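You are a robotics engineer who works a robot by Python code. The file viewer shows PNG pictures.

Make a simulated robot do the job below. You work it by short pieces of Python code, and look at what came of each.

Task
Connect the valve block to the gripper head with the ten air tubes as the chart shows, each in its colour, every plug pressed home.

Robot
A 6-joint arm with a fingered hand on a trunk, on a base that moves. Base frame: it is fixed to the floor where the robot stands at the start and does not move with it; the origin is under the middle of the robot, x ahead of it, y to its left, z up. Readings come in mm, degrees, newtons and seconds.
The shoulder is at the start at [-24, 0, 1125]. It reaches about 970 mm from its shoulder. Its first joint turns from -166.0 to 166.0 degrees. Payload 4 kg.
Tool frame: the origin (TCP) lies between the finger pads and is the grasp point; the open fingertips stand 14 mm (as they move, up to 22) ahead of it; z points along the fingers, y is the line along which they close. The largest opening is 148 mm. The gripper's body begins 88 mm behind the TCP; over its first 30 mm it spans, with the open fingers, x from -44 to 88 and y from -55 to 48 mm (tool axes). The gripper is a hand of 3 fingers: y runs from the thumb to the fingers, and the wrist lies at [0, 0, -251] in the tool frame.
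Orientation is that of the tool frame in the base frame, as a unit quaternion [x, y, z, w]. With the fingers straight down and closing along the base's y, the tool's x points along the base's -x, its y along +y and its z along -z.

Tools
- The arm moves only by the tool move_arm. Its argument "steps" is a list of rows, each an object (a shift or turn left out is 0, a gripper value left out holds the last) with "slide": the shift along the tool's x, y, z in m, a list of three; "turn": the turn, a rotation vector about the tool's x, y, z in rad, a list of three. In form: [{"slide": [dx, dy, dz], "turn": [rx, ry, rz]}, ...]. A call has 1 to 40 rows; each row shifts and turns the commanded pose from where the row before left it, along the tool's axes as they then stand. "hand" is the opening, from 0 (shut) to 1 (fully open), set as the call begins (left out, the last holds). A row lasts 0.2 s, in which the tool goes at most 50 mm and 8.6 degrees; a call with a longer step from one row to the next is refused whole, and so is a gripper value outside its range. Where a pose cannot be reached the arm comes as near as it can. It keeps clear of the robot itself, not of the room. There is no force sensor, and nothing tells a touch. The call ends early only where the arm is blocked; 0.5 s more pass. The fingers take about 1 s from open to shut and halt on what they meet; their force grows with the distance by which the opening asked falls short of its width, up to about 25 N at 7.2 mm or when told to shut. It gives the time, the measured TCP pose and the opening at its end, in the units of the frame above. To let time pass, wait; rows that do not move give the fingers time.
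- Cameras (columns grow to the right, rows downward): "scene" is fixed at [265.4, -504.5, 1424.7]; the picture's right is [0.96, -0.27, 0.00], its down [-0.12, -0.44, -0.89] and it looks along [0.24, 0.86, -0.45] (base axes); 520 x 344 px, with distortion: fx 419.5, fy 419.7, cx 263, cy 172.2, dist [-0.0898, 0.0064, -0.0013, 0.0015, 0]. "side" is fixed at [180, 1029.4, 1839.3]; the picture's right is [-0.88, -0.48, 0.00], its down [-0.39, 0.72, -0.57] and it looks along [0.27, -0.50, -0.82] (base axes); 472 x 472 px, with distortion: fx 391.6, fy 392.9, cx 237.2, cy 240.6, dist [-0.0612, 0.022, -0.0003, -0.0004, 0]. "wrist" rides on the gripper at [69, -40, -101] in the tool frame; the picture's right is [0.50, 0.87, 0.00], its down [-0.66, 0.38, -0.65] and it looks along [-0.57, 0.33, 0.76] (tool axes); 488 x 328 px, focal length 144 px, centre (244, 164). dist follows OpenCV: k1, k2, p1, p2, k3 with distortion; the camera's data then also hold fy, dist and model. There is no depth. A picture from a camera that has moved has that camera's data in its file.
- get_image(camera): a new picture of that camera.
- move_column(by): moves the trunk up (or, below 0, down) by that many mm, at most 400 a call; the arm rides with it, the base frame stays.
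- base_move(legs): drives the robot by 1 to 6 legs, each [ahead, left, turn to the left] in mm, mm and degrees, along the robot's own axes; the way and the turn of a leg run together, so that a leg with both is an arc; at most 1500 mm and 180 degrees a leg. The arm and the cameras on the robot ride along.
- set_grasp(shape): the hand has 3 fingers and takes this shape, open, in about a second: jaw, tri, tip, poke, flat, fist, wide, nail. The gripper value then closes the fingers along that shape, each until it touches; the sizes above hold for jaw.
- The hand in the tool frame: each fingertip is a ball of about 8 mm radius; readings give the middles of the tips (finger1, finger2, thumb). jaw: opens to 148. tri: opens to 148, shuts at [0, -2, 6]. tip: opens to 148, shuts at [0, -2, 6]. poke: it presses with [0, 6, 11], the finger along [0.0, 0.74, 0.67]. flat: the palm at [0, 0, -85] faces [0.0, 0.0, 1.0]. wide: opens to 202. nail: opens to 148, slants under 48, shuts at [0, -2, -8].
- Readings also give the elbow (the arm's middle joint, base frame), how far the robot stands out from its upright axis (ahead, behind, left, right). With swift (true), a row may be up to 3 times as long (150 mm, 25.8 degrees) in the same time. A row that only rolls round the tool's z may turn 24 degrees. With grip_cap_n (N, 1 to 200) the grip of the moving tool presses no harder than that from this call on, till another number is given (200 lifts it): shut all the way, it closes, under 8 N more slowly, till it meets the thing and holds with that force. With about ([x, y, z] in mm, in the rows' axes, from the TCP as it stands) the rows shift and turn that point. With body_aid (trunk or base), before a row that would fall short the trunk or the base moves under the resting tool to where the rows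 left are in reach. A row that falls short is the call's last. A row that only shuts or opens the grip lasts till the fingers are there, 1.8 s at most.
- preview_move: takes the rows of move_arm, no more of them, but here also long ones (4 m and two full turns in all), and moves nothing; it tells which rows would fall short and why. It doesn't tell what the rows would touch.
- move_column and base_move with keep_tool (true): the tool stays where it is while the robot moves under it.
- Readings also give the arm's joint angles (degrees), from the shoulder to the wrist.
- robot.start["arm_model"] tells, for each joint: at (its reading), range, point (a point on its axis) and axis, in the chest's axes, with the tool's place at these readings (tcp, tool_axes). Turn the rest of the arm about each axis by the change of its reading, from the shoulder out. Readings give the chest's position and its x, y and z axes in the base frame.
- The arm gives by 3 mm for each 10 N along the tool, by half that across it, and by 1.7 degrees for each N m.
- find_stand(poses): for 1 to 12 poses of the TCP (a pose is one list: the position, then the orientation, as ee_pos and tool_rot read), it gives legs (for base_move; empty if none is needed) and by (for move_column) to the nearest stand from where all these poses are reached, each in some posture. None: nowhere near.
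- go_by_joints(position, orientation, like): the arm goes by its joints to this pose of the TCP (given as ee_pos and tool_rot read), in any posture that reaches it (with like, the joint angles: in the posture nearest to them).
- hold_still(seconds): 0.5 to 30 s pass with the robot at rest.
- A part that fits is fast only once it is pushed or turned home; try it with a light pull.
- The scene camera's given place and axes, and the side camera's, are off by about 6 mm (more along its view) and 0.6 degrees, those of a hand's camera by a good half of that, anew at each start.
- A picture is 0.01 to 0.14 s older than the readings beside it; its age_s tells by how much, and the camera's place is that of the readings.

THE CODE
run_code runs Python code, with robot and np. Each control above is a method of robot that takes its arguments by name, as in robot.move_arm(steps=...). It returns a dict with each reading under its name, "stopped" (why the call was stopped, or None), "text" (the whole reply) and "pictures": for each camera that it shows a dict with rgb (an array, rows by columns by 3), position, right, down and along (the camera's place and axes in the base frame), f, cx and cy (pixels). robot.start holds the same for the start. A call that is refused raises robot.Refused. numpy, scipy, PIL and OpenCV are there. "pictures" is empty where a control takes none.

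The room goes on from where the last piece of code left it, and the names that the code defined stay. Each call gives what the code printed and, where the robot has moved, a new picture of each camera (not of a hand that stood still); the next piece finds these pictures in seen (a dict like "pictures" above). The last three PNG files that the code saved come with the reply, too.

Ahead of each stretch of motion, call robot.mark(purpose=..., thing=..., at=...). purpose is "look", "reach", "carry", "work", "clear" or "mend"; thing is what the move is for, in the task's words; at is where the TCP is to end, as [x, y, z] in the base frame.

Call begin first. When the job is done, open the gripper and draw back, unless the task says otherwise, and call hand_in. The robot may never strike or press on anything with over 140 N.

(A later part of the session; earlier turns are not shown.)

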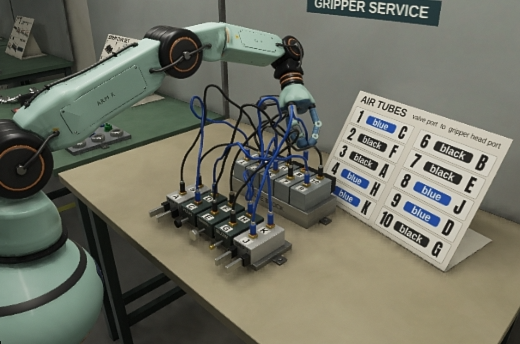

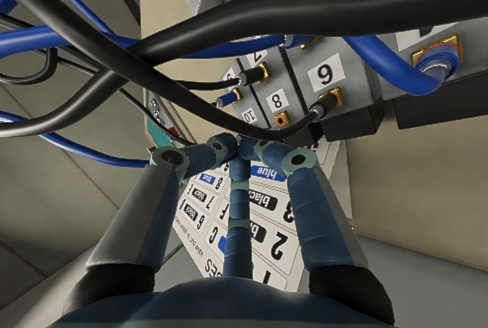

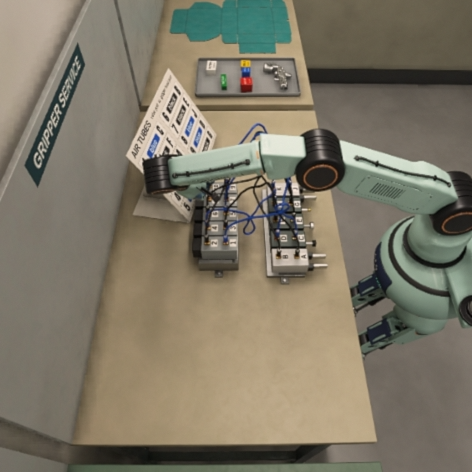

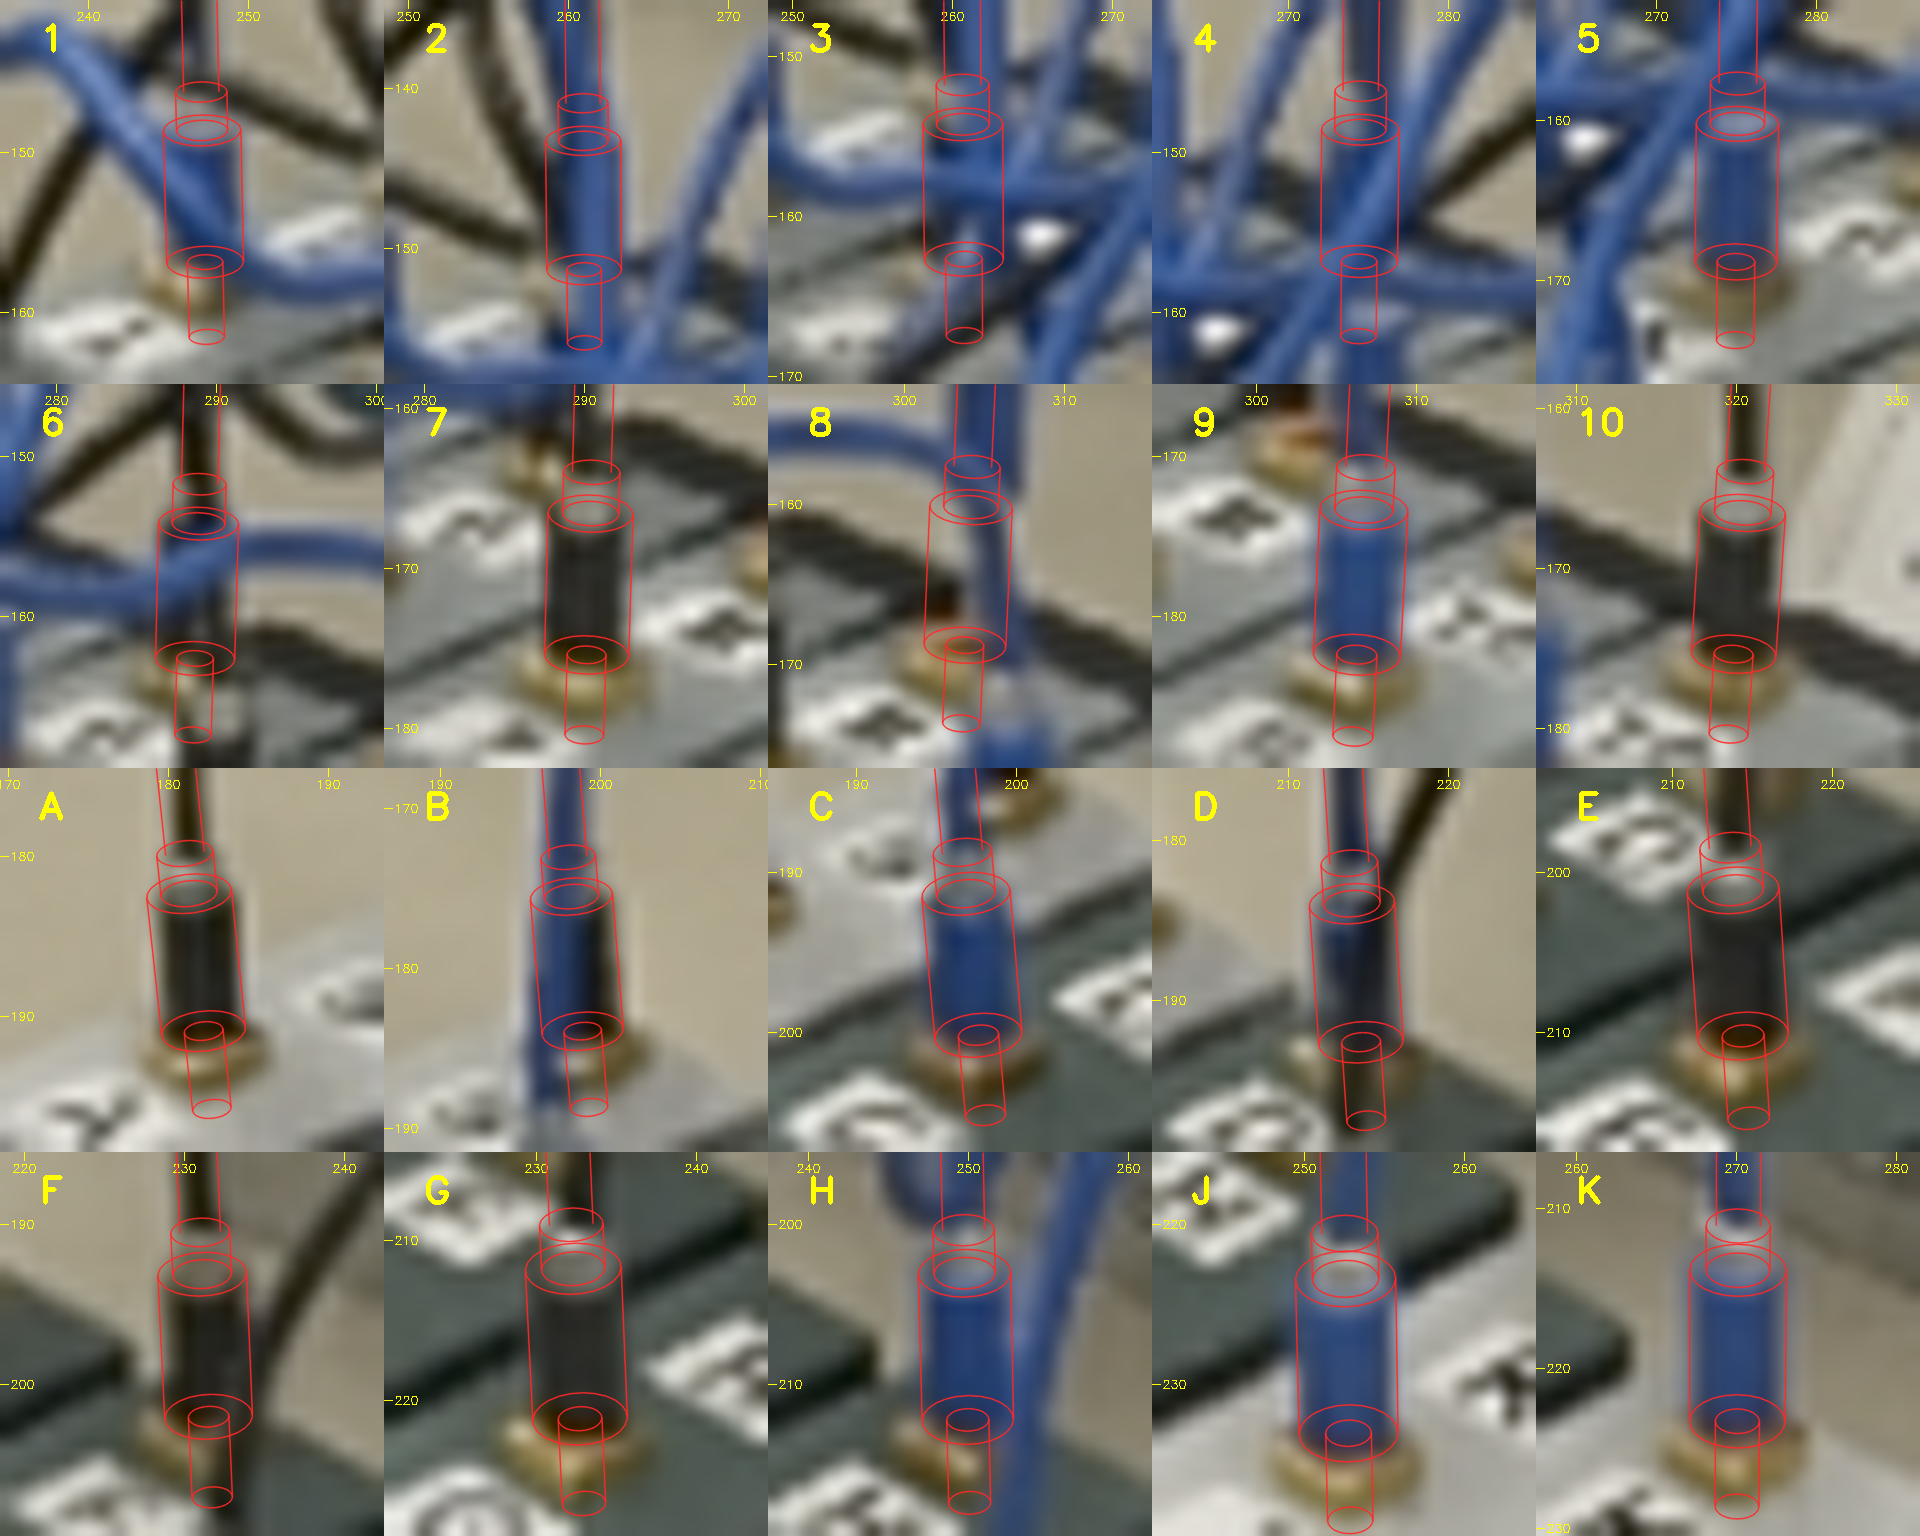

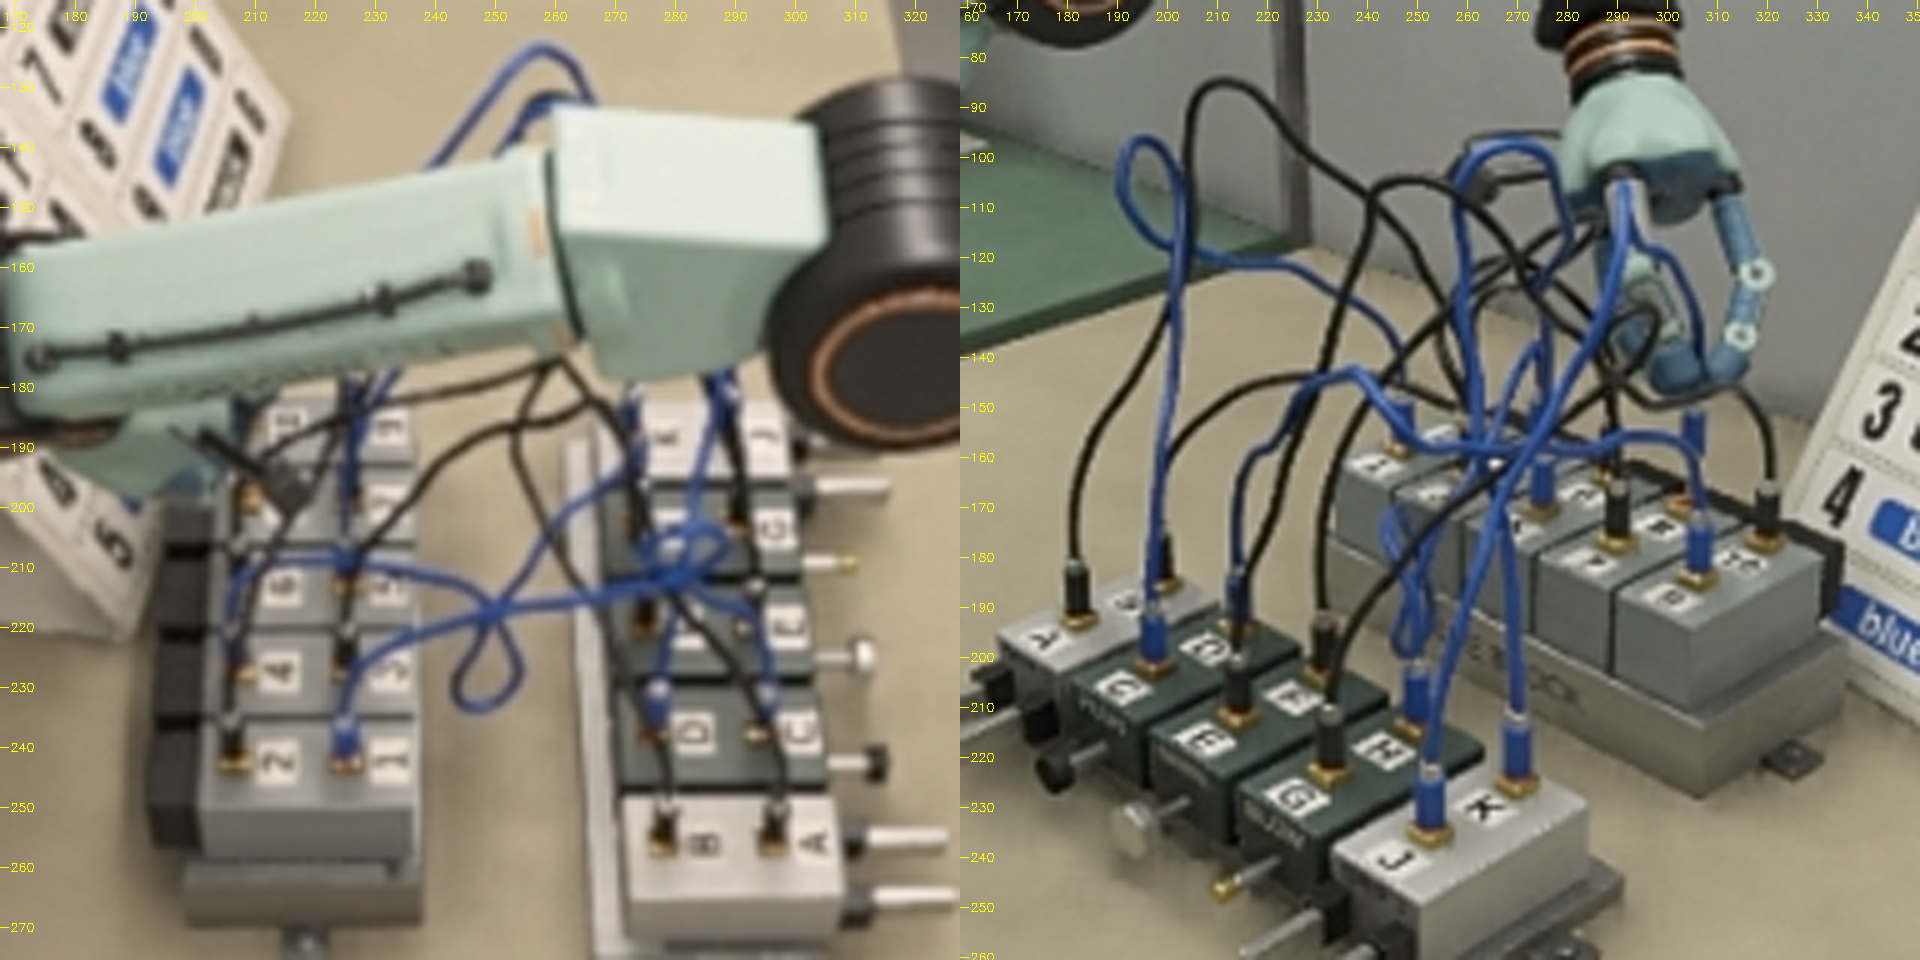

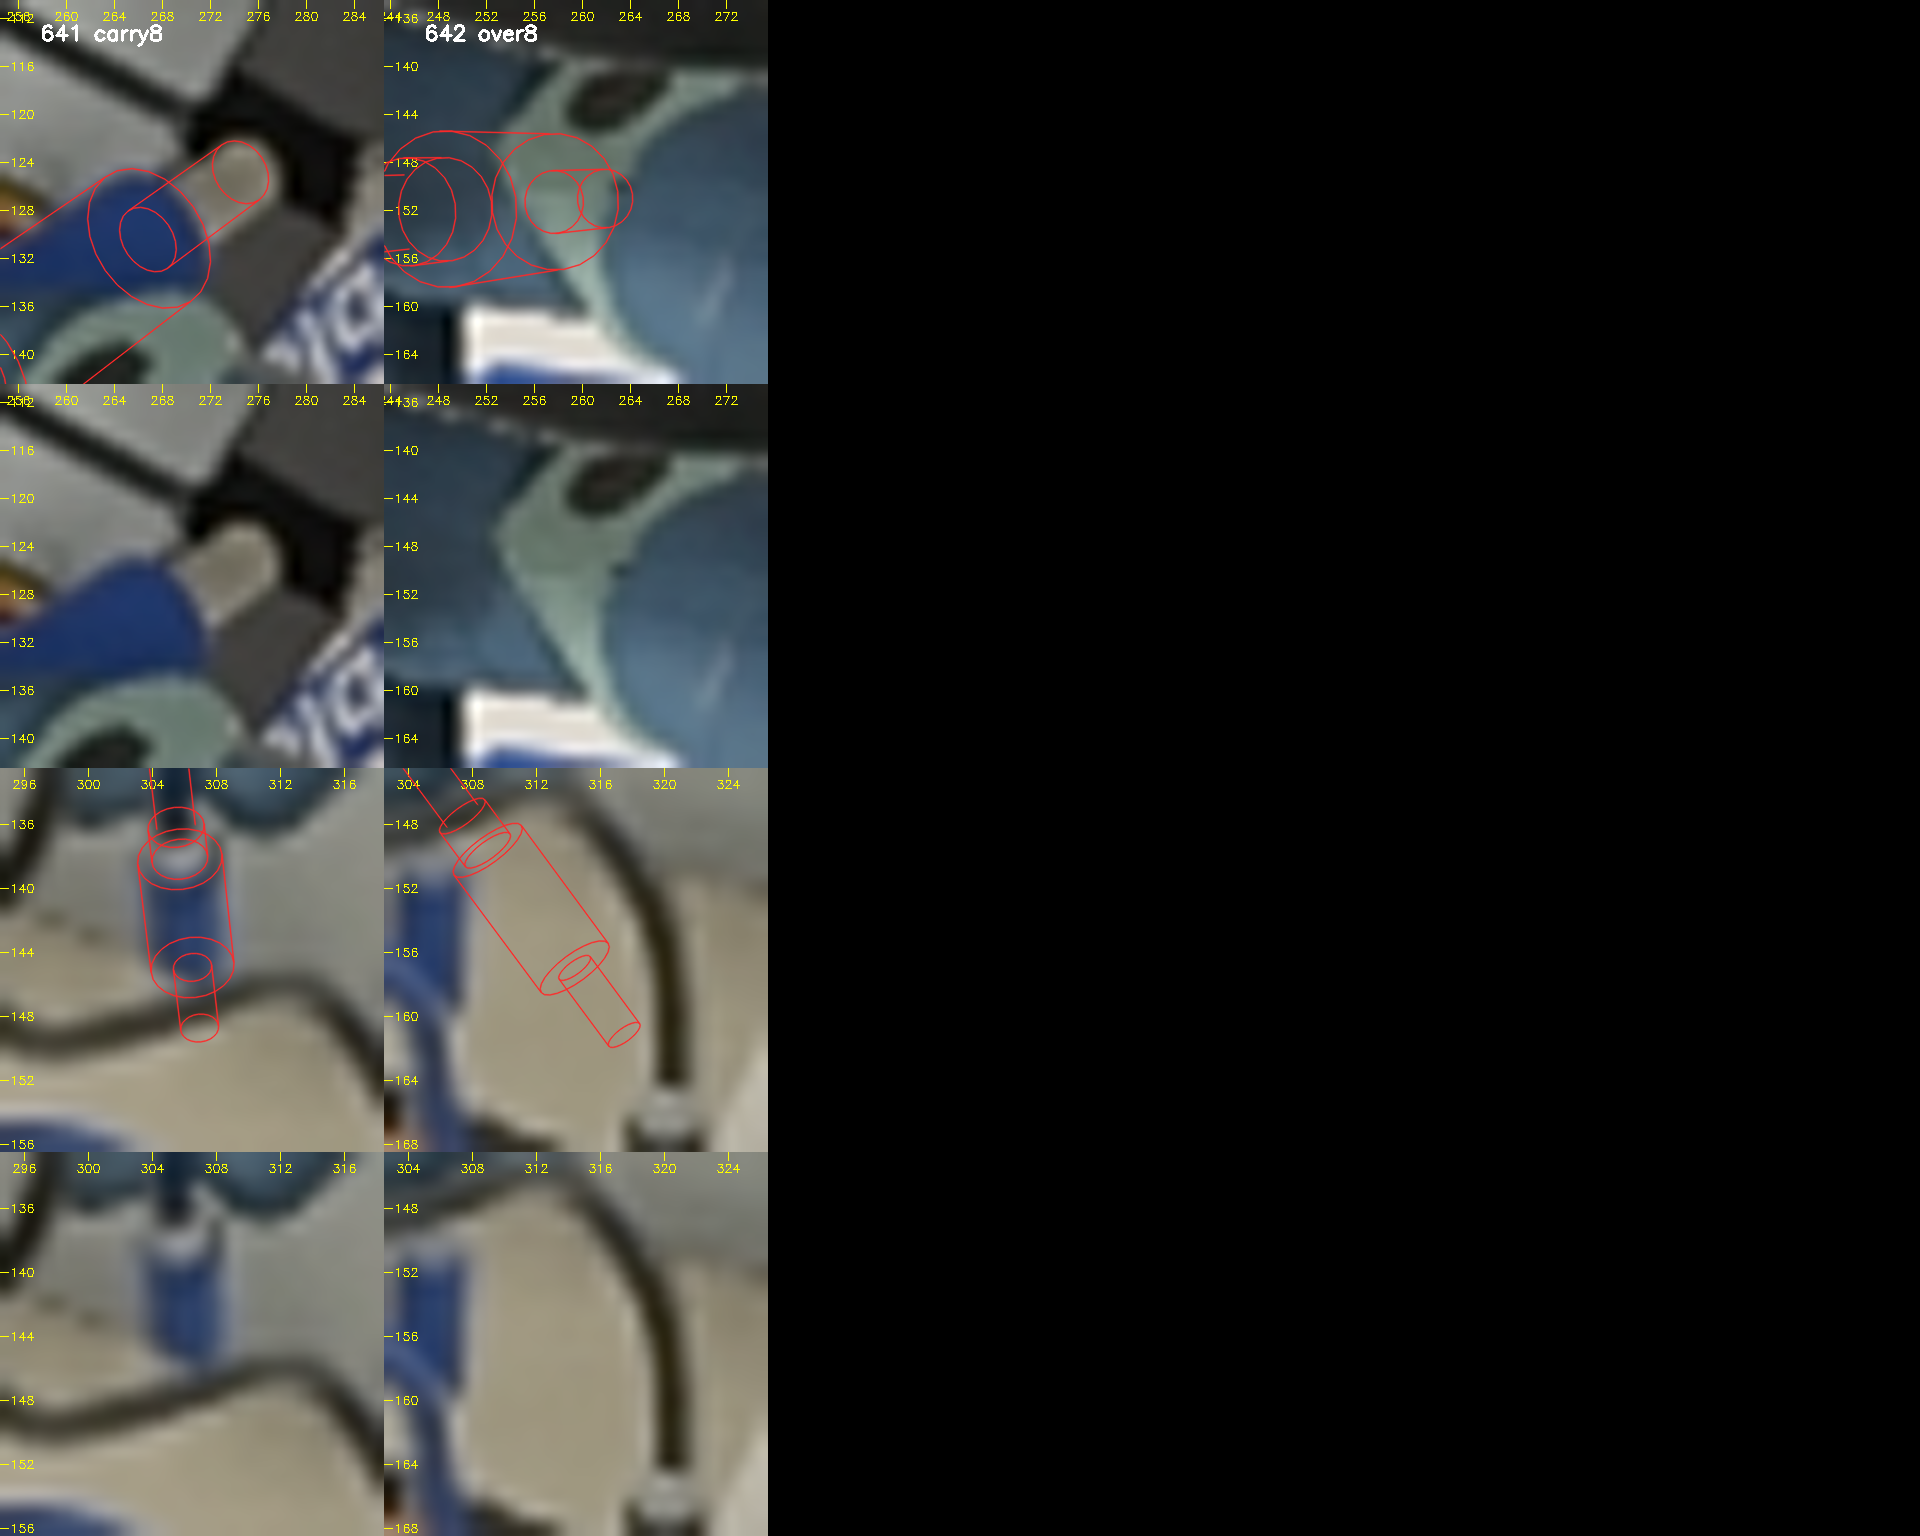

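View /workdir/runs/start0

```text
2.2G	/workdir/runs/start0
4.1M	/workdir/runs/start0/S000.png
3.3M	/workdir/runs/start0/S020.png
2.4M	/workdir/runs/start0/S040.png
3.5M	/workdir/runs/start0/S060.png
3.6M	/workdir/runs/start0/S080.png
3.2M	/workdir/runs/start0/S100.png
2.9M	/workdir/runs/start0/S120.png
3.9M	/workdir/runs/start0/S140.png
3.9M	/workdir/runs/start0/S160.png
3.9M	/workdir/runs/start0/S180.png
3.9M	/workdir/runs/start0/S200.png
3.9M	/workdir/runs/start0/S220.png
3.9M	/workdir/runs/start0/S240.png
3.7M	/workdir/runs/start0/S260.png
4.0M	/workdir/runs/start0/S280.png
3.8M	/workdir/runs/start0/S300.png
3.8M	/workdir/runs/start0/S320.png
3.7M	/workdir/runs/start0/S340.png
3.5M	/workdir/runs/start0/S360.png
3.9M	/workdir/runs/start0/S380.png
3.7M	/workdir/runs/start0/S400.png
3.9M	/workdir/runs/start0/S420.png
3.7M	/workdir/runs/start0/S440.png
3.7M	/workdir/runs/start0/S460.png
3.9M	/workdir/runs/start0/S480.png
3.7M	/workdir/runs/start0/S500.png
3.9M	/workdir/runs/start0/S520.png
3.9M	/workdir/runs/start0/S540.png
3.9M	/workdir/runs/start0/S560.png
3.7M	/workdir/runs/start0/S580.png
2.7M	/workdir/runs/start0/W000.png
2.1M	/workdir/runs/start0/W020.png
2.0M	/workdir/runs/start0/W040.png
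2.6M	/workdir/runs/start0/W060.png
2.5M	/workdir/runs/start0/W080.png
2.1M	/workdir/runs/start0/W100.png
2.0M	/workdir/runs/start0/W120.png
2.8M	/workdir/runs/start0/W140.png
3.0M	/workdir/runs/start0/W160.png
2.7M	/workdir/runs/start0/W180.png
3.1M	/workdir/runs/start0/W200.png
3.4M	/workdir/runs/start0/W220.png
3.2M	/workdir/runs/start0/W240.png
3.0M	/workdir/runs/start0/W260.png
3.3M	/workdir/runs/start0/W280.png
2.5M	/workdir/runs/start0/W300.png
2.8M	/workdir/runs/start0/W320.png
2.8M	/workdir/runs/start0/W340.png
2.6M	/workdir/runs/start0/W360.png
3.0M	/workdir/runs/start0/W380.png
2.8M	/workdir/runs/start0/W400.png
3.3M	/workdir/runs/start0/W420.png
2.8M	/workdir/runs/start0/W440.png
2.9M	/workdir/runs/start0/W460.png
3.2M	/workdir/runs/start0/W480.png
3.1M	/workdir/runs/start0/W500.png
3.1M	/workdir/runs/start0/W520.png
3.1M	/workdir/runs/start0/W540.png
3.0M	/workdir/runs/start0/W560.png
3.1M	/workdir/runs/start0/W580.png
772K	/workdir/runs/start0/a.png
1.5M	/workdir/runs/start0/alignJ.png
4.0K	/workdir/runs/start0/arch.txt
480K	/workdir/runs/start0/b.png
1.4M	/workdir/runs/start0/c.png
2.2M	/workdir/runs/start0/fit1.png
596K	/workdir/runs/start0/fit2.png
1.5M	/workdir/runs/start0/high8.png
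4.0M	/workdir/runs/start0/hist0.png
4.1M	/workdir/runs/start0/hist1.png
2.8M	/workdir/runs/start0/hist2.png
228K	/workdir/runs/start0/hover.png
1.5M	/workdir/runs/start0/inJ0.png
1.5M	/workdir/runs/start0/inJ1.png
1.5M	/workdir/runs/start0/inJ2.png
1.5M	/workdir/runs/start0/inJ3.png
1.5M	/workdir/runs/start0/inJ4.png
1.5M	/workdir/runs/start0/inJ5.png
1.1M	/workdir/runs/start0/lift8.png
1.3M	/workdir/runs/start0/liftJ.png
20K	/workdir/runs/start0/log.txt
16K	/workdir/runs/start0/log0.txt
1.5M	/workdir/runs/start0/manJ.png
8.0K	/workdir/runs/start0/moves.txt
4.0K	/workdir/runs/start0/now.json
1.1M	/workdir/runs/start0/onto8.png
1.2M	/workdir/runs/start0/ontoJ.png
1.5M	/workdir/runs/start0/ov0.png
1.5M	/workdir/runs/start0/ov1.png
328K	/workdir/runs/start0/ov2.png
1.5M	/workdir/runs/start0/over8.png
1.5M	/workdir/runs/start0/overJ.png
772K	/workdir/runs/start0/ow0.png
972K	/workdir/runs/start0/p8.png
932M	/workdir/runs/start0/pics
4.0K	/workdir/runs/start0/pics/000_scene.json
272K	/workdir/runs/start0/pics/000_scene.png
4.0K	/workdir/runs/start0/pics/000_side.json
292K	/workdir/runs/start0/pics/000_side.png
4.0K	/workdir/runs/start0/pics/000_wrist.json
208K	/workdir/runs/start0/pics/000_wrist.png
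4.0K	/workdir/runs/start0/pics/001_scene.json
272K	/workdir/runs/start0/pics/001_scene.png
4.0K	/workdir/runs/start0/pics/001_side.json
292K	/workdir/runs/start0/pics/001_side.png
4.0K	/workdir/runs/start0/pics/001_wrist.json
208K	/workdir/runs/start0/pics/001_wrist.png
4.0K	/workdir/runs/start0/pics/002_side.json
292K	/workdir/runs/start0/pics/002_side.png
4.0K	/workdir/runs/start0/pics/006_scene.json
268K	/workdir/runs/start0/pics/006_scene.png
4.0K	/workdir/runs/start0/pics/006_side.json
292K	/workdir/runs/start0/pics/006_side.png
4.0K	/workdir/runs/start0/pics/006_wrist.json
212K	/workdir/runs/start0/pics/006_wrist.png
4.0K	/workdir/runs/start0/pics/009_wrist.json
208K	/workdir/runs/start0/pics/009_wrist.png
4.0K	/workdir/runs/start0/pics/010_scene.json
272K	/workdir/runs/start0/pics/010_scene.png
4.0K	/workdir/runs/start0/pics/011_side.json
296K	/workdir/runs/start0/pics/011_side.png
4.0K	/workdir/runs/start0/pics/012_scene.json
272K	/workdir/runs/start0/pics/012_scene.png
4.0K	/workdir/runs/start0/pics/012_side.json
296K	/workdir/runs/start0/pics/012_side.png
4.0K	/workdir/runs/start0/pics/012_wrist.json
212K	/workdir/runs/start0/pics/012_wrist.png
4.0K	/workdir/runs/start0/pics/014_wrist.json
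204K	/workdir/runs/start0/pics/014_wrist.png
4.0K	/workdir/runs/start0/pics/015_scene.json
268K	/workdir/runs/start0/pics/015_scene.png
4.0K	/workdir/runs/start0/pics/016_side.json
296K	/workdir/runs/start0/pics/016_side.png
4.0K	/workdir/runs/start0/pics/017_scene.json
268K	/workdir/runs/start0/pics/017_scene.png
4.0K	/workdir/runs/start0/pics/017_side.json
296K	/workdir/runs/start0/pics/017_side.png
4.0K	/workdir/runs/start0/pics/017_wrist.json
204K	/workdir/runs/start0/pics/017_wrist.png
4.0K	/workdir/runs/start0/pics/019_wrist.json
192K	/workdir/runs/start0/pics/019_wrist.png
4.0K	/workdir/runs/start0/pics/020_scene.json
268K	/workdir/runs/start0/pics/020_scene.png
4.0K	/workdir/runs/start0/pics/021_side.json
296K	/workdir/runs/start0/pics/021_side.png
4.0K	/workdir/runs/start0/pics/022_scene.json
268K	/workdir/runs/start0/pics/022_scene.png
4.0K	/workdir/runs/start0/pics/022_side.json
296K	/workdir/runs/start0/pics/022_side.png
4.0K	/workdir/runs/start0/pics/022_wrist.json
196K	/workdir/runs/start0/pics/022_wrist.png
4.0K	/workdir/runs/start0/pics/024_wrist.json
192K	/workdir/runs/start0/pics/024_wrist.png
4.0K	/workdir/runs/start0/pics/025_scene.json
264K	/workdir/runs/start0/pics/025_scene.png
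4.0K	/workdir/runs/start0/pics/026_side.json
296K	/workdir/runs/start0/pics/026_side.png
4.0K	/workdir/runs/start0/pics/027_scene.json
264K	/workdir/runs/start0/pics/027_scene.png
4.0K	/workdir/runs/start0/pics/027_side.json
296K	/workdir/runs/start0/pics/027_side.png
4.0K	/workdir/runs/start0/pics/027_wrist.json
192K	/workdir/runs/start0/pics/027_wrist.png
4.0K	/workdir/runs/start0/pics/029_wrist.json
192K	/workdir/runs/start0/pics/029_wrist.png
4.0K	/workdir/runs/start0/pics/030_scene.json
264K	/workdir/runs/start0/pics/030_scene.png
4.0K	/workdir/runs/start0/pics/031_side.json
296K	/workdir/runs/start0/pics/031_side.png
4.0K	/workdir/runs/start0/pics/032_scene.json
264K	/workdir/runs/start0/pics/032_scene.png
4.0K	/workdir/runs/start0/pics/032_side.json
296K	/workdir/runs/start0/pics/032_side.png
4.0K	/workdir/runs/start0/pics/032_wrist.json
192K	/workdir/runs/start0/pics/032_wrist.png
4.0K	/workdir/runs/start0/pics/034_wrist.json
200K	/workdir/runs/start0/pics/034_wrist.png
4.0K	/workdir/runs/start0/pics/035_scene.json
264K	/workdir/runs/start0/pics/035_scene.png
4.0K	/workdir/runs/start0/pics/036_side.json
296K	/workdir/runs/start0/pics/036_side.png
4.0K	/workdir/runs/start0/pics/038_wrist.json
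192K	/workdir/runs/start0/pics/038_wrist.png
4.0K	/workdir/runs/start0/pics/039_scene.json
264K	/workdir/runs/start0/pics/039_scene.png
4.0K	/workdir/runs/start0/pics/040_side.json
296K	/workdir/runs/start0/pics/040_side.png
4.0K	/workdir/runs/start0/pics/041_scene.json
< truncated lines 190-7206 >
4.0K	/workdir/runs/start0/pics/920_scene.json
260K	/workdir/runs/start0/pics/920_scene.png
4.0K	/workdir/runs/start0/pics/921_side.json
292K	/workdir/runs/start0/pics/921_side.png
4.0K	/workdir/runs/start0/pics/923_wrist.json
196K	/workdir/runs/start0/pics/923_wrist.png
4.0K	/workdir/runs/start0/pics/924_scene.json
260K	/workdir/runs/start0/pics/924_scene.png
4.0K	/workdir/runs/start0/pics/925_side.json
292K	/workdir/runs/start0/pics/925_side.png
4.0K	/workdir/runs/start0/pics/926_scene.json
260K	/workdir/runs/start0/pics/926_scene.png
4.0K	/workdir/runs/start0/pics/926_side.json
292K	/workdir/runs/start0/pics/926_side.png
4.0K	/workdir/runs/start0/pics/926_wrist.json
196K	/workdir/runs/start0/pics/926_wrist.png
4.0K	/workdir/runs/start0/pics/928_wrist.json
236K	/workdir/runs/start0/pics/928_wrist.png
4.0K	/workdir/runs/start0/pics/929_scene.json
264K	/workdir/runs/start0/pics/929_scene.png
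4.0K	/workdir/runs/start0/pics/930_side.json
296K	/workdir/runs/start0/pics/930_side.png
4.0K	/workdir/runs/start0/pics/931_scene.json
264K	/workdir/runs/start0/pics/931_scene.png
4.0K	/workdir/runs/start0/pics/931_side.json
296K	/workdir/runs/start0/pics/931_side.png
4.0K	/workdir/runs/start0/pics/931_wrist.json
240K	/workdir/runs/start0/pics/931_wrist.png
4.0K	/workdir/runs/start0/pics/933_wrist.json
240K	/workdir/runs/start0/pics/933_wrist.png
4.0K	/workdir/runs/start0/pics/934_scene.json
264K	/workdir/runs/start0/pics/934_scene.png
4.0K	/workdir/runs/start0/pics/935_side.json
296K	/workdir/runs/start0/pics/935_side.png
4.0K	/workdir/runs/start0/pics/936_scene.json
264K	/workdir/runs/start0/pics/936_scene.png
4.0K	/workdir/runs/start0/pics/936_side.json
296K	/workdir/runs/start0/pics/936_side.png
4.0K	/workdir/runs/start0/pics/936_wrist.json
240K	/workdir/runs/start0/pics/936_wrist.png
4.0K	/workdir/runs/start0/pics/937_wrist.json
240K	/workdir/runs/start0/pics/937_wrist.png
4.0K	/workdir/runs/start0/pics/938_scene.json
264K	/workdir/runs/start0/pics/938_scene.png
4.0K	/workdir/runs/start0/pics/939_side.json
296K	/workdir/runs/start0/pics/939_side.png
4.0K	/workdir/runs/start0/pics/941_wrist.json
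224K	/workdir/runs/start0/pics/941_wrist.png
4.0K	/workdir/runs/start0/pics/942_scene.json
264K	/workdir/runs/start0/pics/942_scene.png
4.0K	/workdir/runs/start0/pics/943_side.json
292K	/workdir/runs/start0/pics/943_side.png
4.0K	/workdir/runs/start0/pics/944_scene.json
264K	/workdir/runs/start0/pics/944_scene.png
4.0K	/workdir/runs/start0/pics/944_side.json
292K	/workdir/runs/start0/pics/944_side.png
4.0K	/workdir/runs/start0/pics/944_wrist.json
224K	/workdir/runs/start0/pics/944_wrist.png
4.0K	/workdir/runs/start0/pics/946_wrist.json
220K	/workdir/runs/start0/pics/946_wrist.png
4.0K	/workdir/runs/start0/pics/947_scene.json
264K	/workdir/runs/start0/pics/947_scene.png
4.0K	/workdir/runs/start0/pics/948_side.json
292K	/workdir/runs/start0/pics/948_side.png
4.0K	/workdir/runs/start0/pics/950_wrist.json
220K	/workdir/runs/start0/pics/950_wrist.png
4.0K	/workdir/runs/start0/pics/951_scene.json
264K	/workdir/runs/start0/pics/951_scene.png
4.0K	/workdir/runs/start0/pics/952_side.json
292K	/workdir/runs/start0/pics/952_side.png
4.0K	/workdir/runs/start0/pics/953_scene.json
264K	/workdir/runs/start0/pics/953_scene.png
4.0K	/workdir/runs/start0/pics/953_side.json
292K	/workdir/runs/start0/pics/953_side.png
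4.0K	/workdir/runs/start0/pics/953_wrist.json
220K	/workdir/runs/start0/pics/953_wrist.png
4.0K	/workdir/runs/start0/pics/955_wrist.json
236K	/workdir/runs/start0/pics/955_wrist.png
4.0K	/workdir/runs/start0/pics/956_scene.json
264K	/workdir/runs/start0/pics/956_scene.png
4.0K	/workdir/runs/start0/pics/957_side.json
296K	/workdir/runs/start0/pics/957_side.png
4.0K	/workdir/runs/start0/pics/958_scene.json
264K	/workdir/runs/start0/pics/958_scene.png
4.0K	/workdir/runs/start0/pics/958_side.json
296K	/workdir/runs/start0/pics/958_side.png
4.0K	/workdir/runs/start0/pics/958_wrist.json
236K	/workdir/runs/start0/pics/958_wrist.png
4.0K	/workdir/runs/start0/pics/960_wrist.json
236K	/workdir/runs/start0/pics/960_wrist.png
4.0K	/workdir/runs/start0/pics/961_scene.json
264K	/workdir/runs/start0/pics/961_scene.png
4.0K	/workdir/runs/start0/pics/962_side.json
296K	/workdir/runs/start0/pics/962_side.png
4.0K	/workdir/runs/start0/pics/963_scene.json
264K	/workdir/runs/start0/pics/963_scene.png
4.0K	/workdir/runs/start0/pics/963_side.json
296K	/workdir/runs/start0/pics/963_side.png
4.0K	/workdir/runs/start0/pics/963_wrist.json
232K	/workdir/runs/start0/pics/963_wrist.png
4.0K	/workdir/runs/start0/pics/965_wrist.json
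232K	/workdir/runs/start0/pics/965_wrist.png
4.0K	/workdir/runs/start0/pics/966_scene.json
264K	/workdir/runs/start0/pics/966_scene.png
4.0K	/workdir/runs/start0/pics/967_side.json
296K	/workdir/runs/start0/pics/967_side.png
4.0K	/workdir/runs/start0/pics/968_scene.json
264K	/workdir/runs/start0/pics/968_scene.png
4.0K	/workdir/runs/start0/pics/968_side.json
296K	/workdir/runs/start0/pics/968_side.png
4.0K	/workdir/runs/start0/pics/968_wrist.json
236K	/workdir/runs/start0/pics/968_wrist.png
4.0K	/workdir/runs/start0/pics/970_wrist.json
232K	/workdir/runs/start0/pics/970_wrist.png
4.0K	/workdir/runs/start0/pics/971_scene.json
264K	/workdir/runs/start0/pics/971_scene.png
4.0K	/workdir/runs/start0/pics/972_side.json
296K	/workdir/runs/start0/pics/972_side.png
4.0K	/workdir/runs/start0/pics/973_scene.json
264K	/workdir/runs/start0/pics/973_scene.png
4.0K	/workdir/runs/start0/pics/973_side.json
296K	/workdir/runs/start0/pics/973_side.png
4.0K	/workdir/runs/start0/pics/973_wrist.json
236K	/workdir/runs/start0/pics/973_wrist.png
4.0K	/workdir/runs/start0/pics/975_wrist.json
236K	/workdir/runs/start0/pics/975_wrist.png
4.0K	/workdir/runs/start0/pics/976_scene.json
264K	/workdir/runs/start0/pics/976_scene.png
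4.0K	/workdir/runs/start0/pics/977_side.json
296K	/workdir/runs/start0/pics/977_side.png
4.0K	/workdir/runs/start0/pics/978_wrist.json
236K	/workdir/runs/start0/pics/978_wrist.png
4.0K	/workdir/runs/start0/pics/979_scene.json
264K	/workdir/runs/start0/pics/979_scene.png
4.0K	/workdir/runs/start0/pics/980_side.json
296K	/workdir/runs/start0/pics/980_side.png
4.0K	/workdir/runs/start0/pics/981_scene.json
264K	/workdir/runs/start0/pics/981_scene.png
4.0K	/workdir/runs/start0/pics/981_side.json
296K	/workdir/runs/start0/pics/981_side.png
4.0K	/workdir/runs/start0/pics/981_wrist.json
232K	/workdir/runs/start0/pics/981_wrist.png
4.0K	/workdir/runs/start0/pics/983_wrist.json
236K	/workdir/runs/start0/pics/983_wrist.png
4.0K	/workdir/runs/start0/pics/984_scene.json
264K	/workdir/runs/start0/pics/984_scene.png
4.0K	/workdir/runs/start0/pics/985_side.json
296K	/workdir/runs/start0/pics/985_side.png
4.0K	/workdir/runs/start0/pics/986_wrist.json
232K	/workdir/runs/start0/pics/986_wrist.png
4.0K	/workdir/runs/start0/pics/987_scene.json
264K	/workdir/runs/start0/pics/987_scene.png
4.0K	/workdir/runs/start0/pics/988_side.json
296K	/workdir/runs/start0/pics/988_side.png
4.0K	/workdir/runs/start0/pics/989_scene.json
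264K	/workdir/runs/start0/pics/989_scene.png
4.0K	/workdir/runs/start0/pics/989_side.json
296K	/workdir/runs/start0/pics/989_side.png
4.0K	/workdir/runs/start0/pics/989_wrist.json
236K	/workdir/runs/start0/pics/989_wrist.png
4.0K	/workdir/runs/start0/pics/991_wrist.json
236K	/workdir/runs/start0/pics/991_wrist.png
4.0K	/workdir/runs/start0/pics/992_scene.json
264K	/workdir/runs/start0/pics/992_scene.png
4.0K	/workdir/runs/start0/pics/993_side.json
296K	/workdir/runs/start0/pics/993_side.png
4.0K	/workdir/runs/start0/pics/994_scene.json
264K	/workdir/runs/start0/pics/994_scene.png
4.0K	/workdir/runs/start0/pics/994_side.json
296K	/workdir/runs/start0/pics/994_side.png
4.0K	/workdir/runs/start0/pics/994_wrist.json
236K	/workdir/runs/start0/pics/994_wrist.png
4.0K	/workdir/runs/start0/pics/996_wrist.json
232K	/workdir/runs/start0/pics/996_wrist.png
4.0K	/workdir/runs/start0/pics/997_scene.json
264K	/workdir/runs/start0/pics/997_scene.png
4.0K	/workdir/runs/start0/pics/998_side.json
296K	/workdir/runs/start0/pics/998_side.png
2.0M	/workdir/runs/start0/ports.png
1.4M	/workdir/runs/start0/pressJ.png
0	/workdir/runs/start0/printed.txt
1.4M	/workdir/runs/start0/pullJ.png
1.1M	/workdir/runs/start0/ring8.png
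1.2M	/workdir/runs/start0/ringJ.png
8.0K	/workdir/runs/start0/src.txt
8.0K	/workdir/runs/start0/src2.txt
1.5M	/workdir/runs/start0/sweepJ.png
1.5M	/workdir/runs/start0/upJ.png
1.3M	/workdir/runs/start0/z1.png
```

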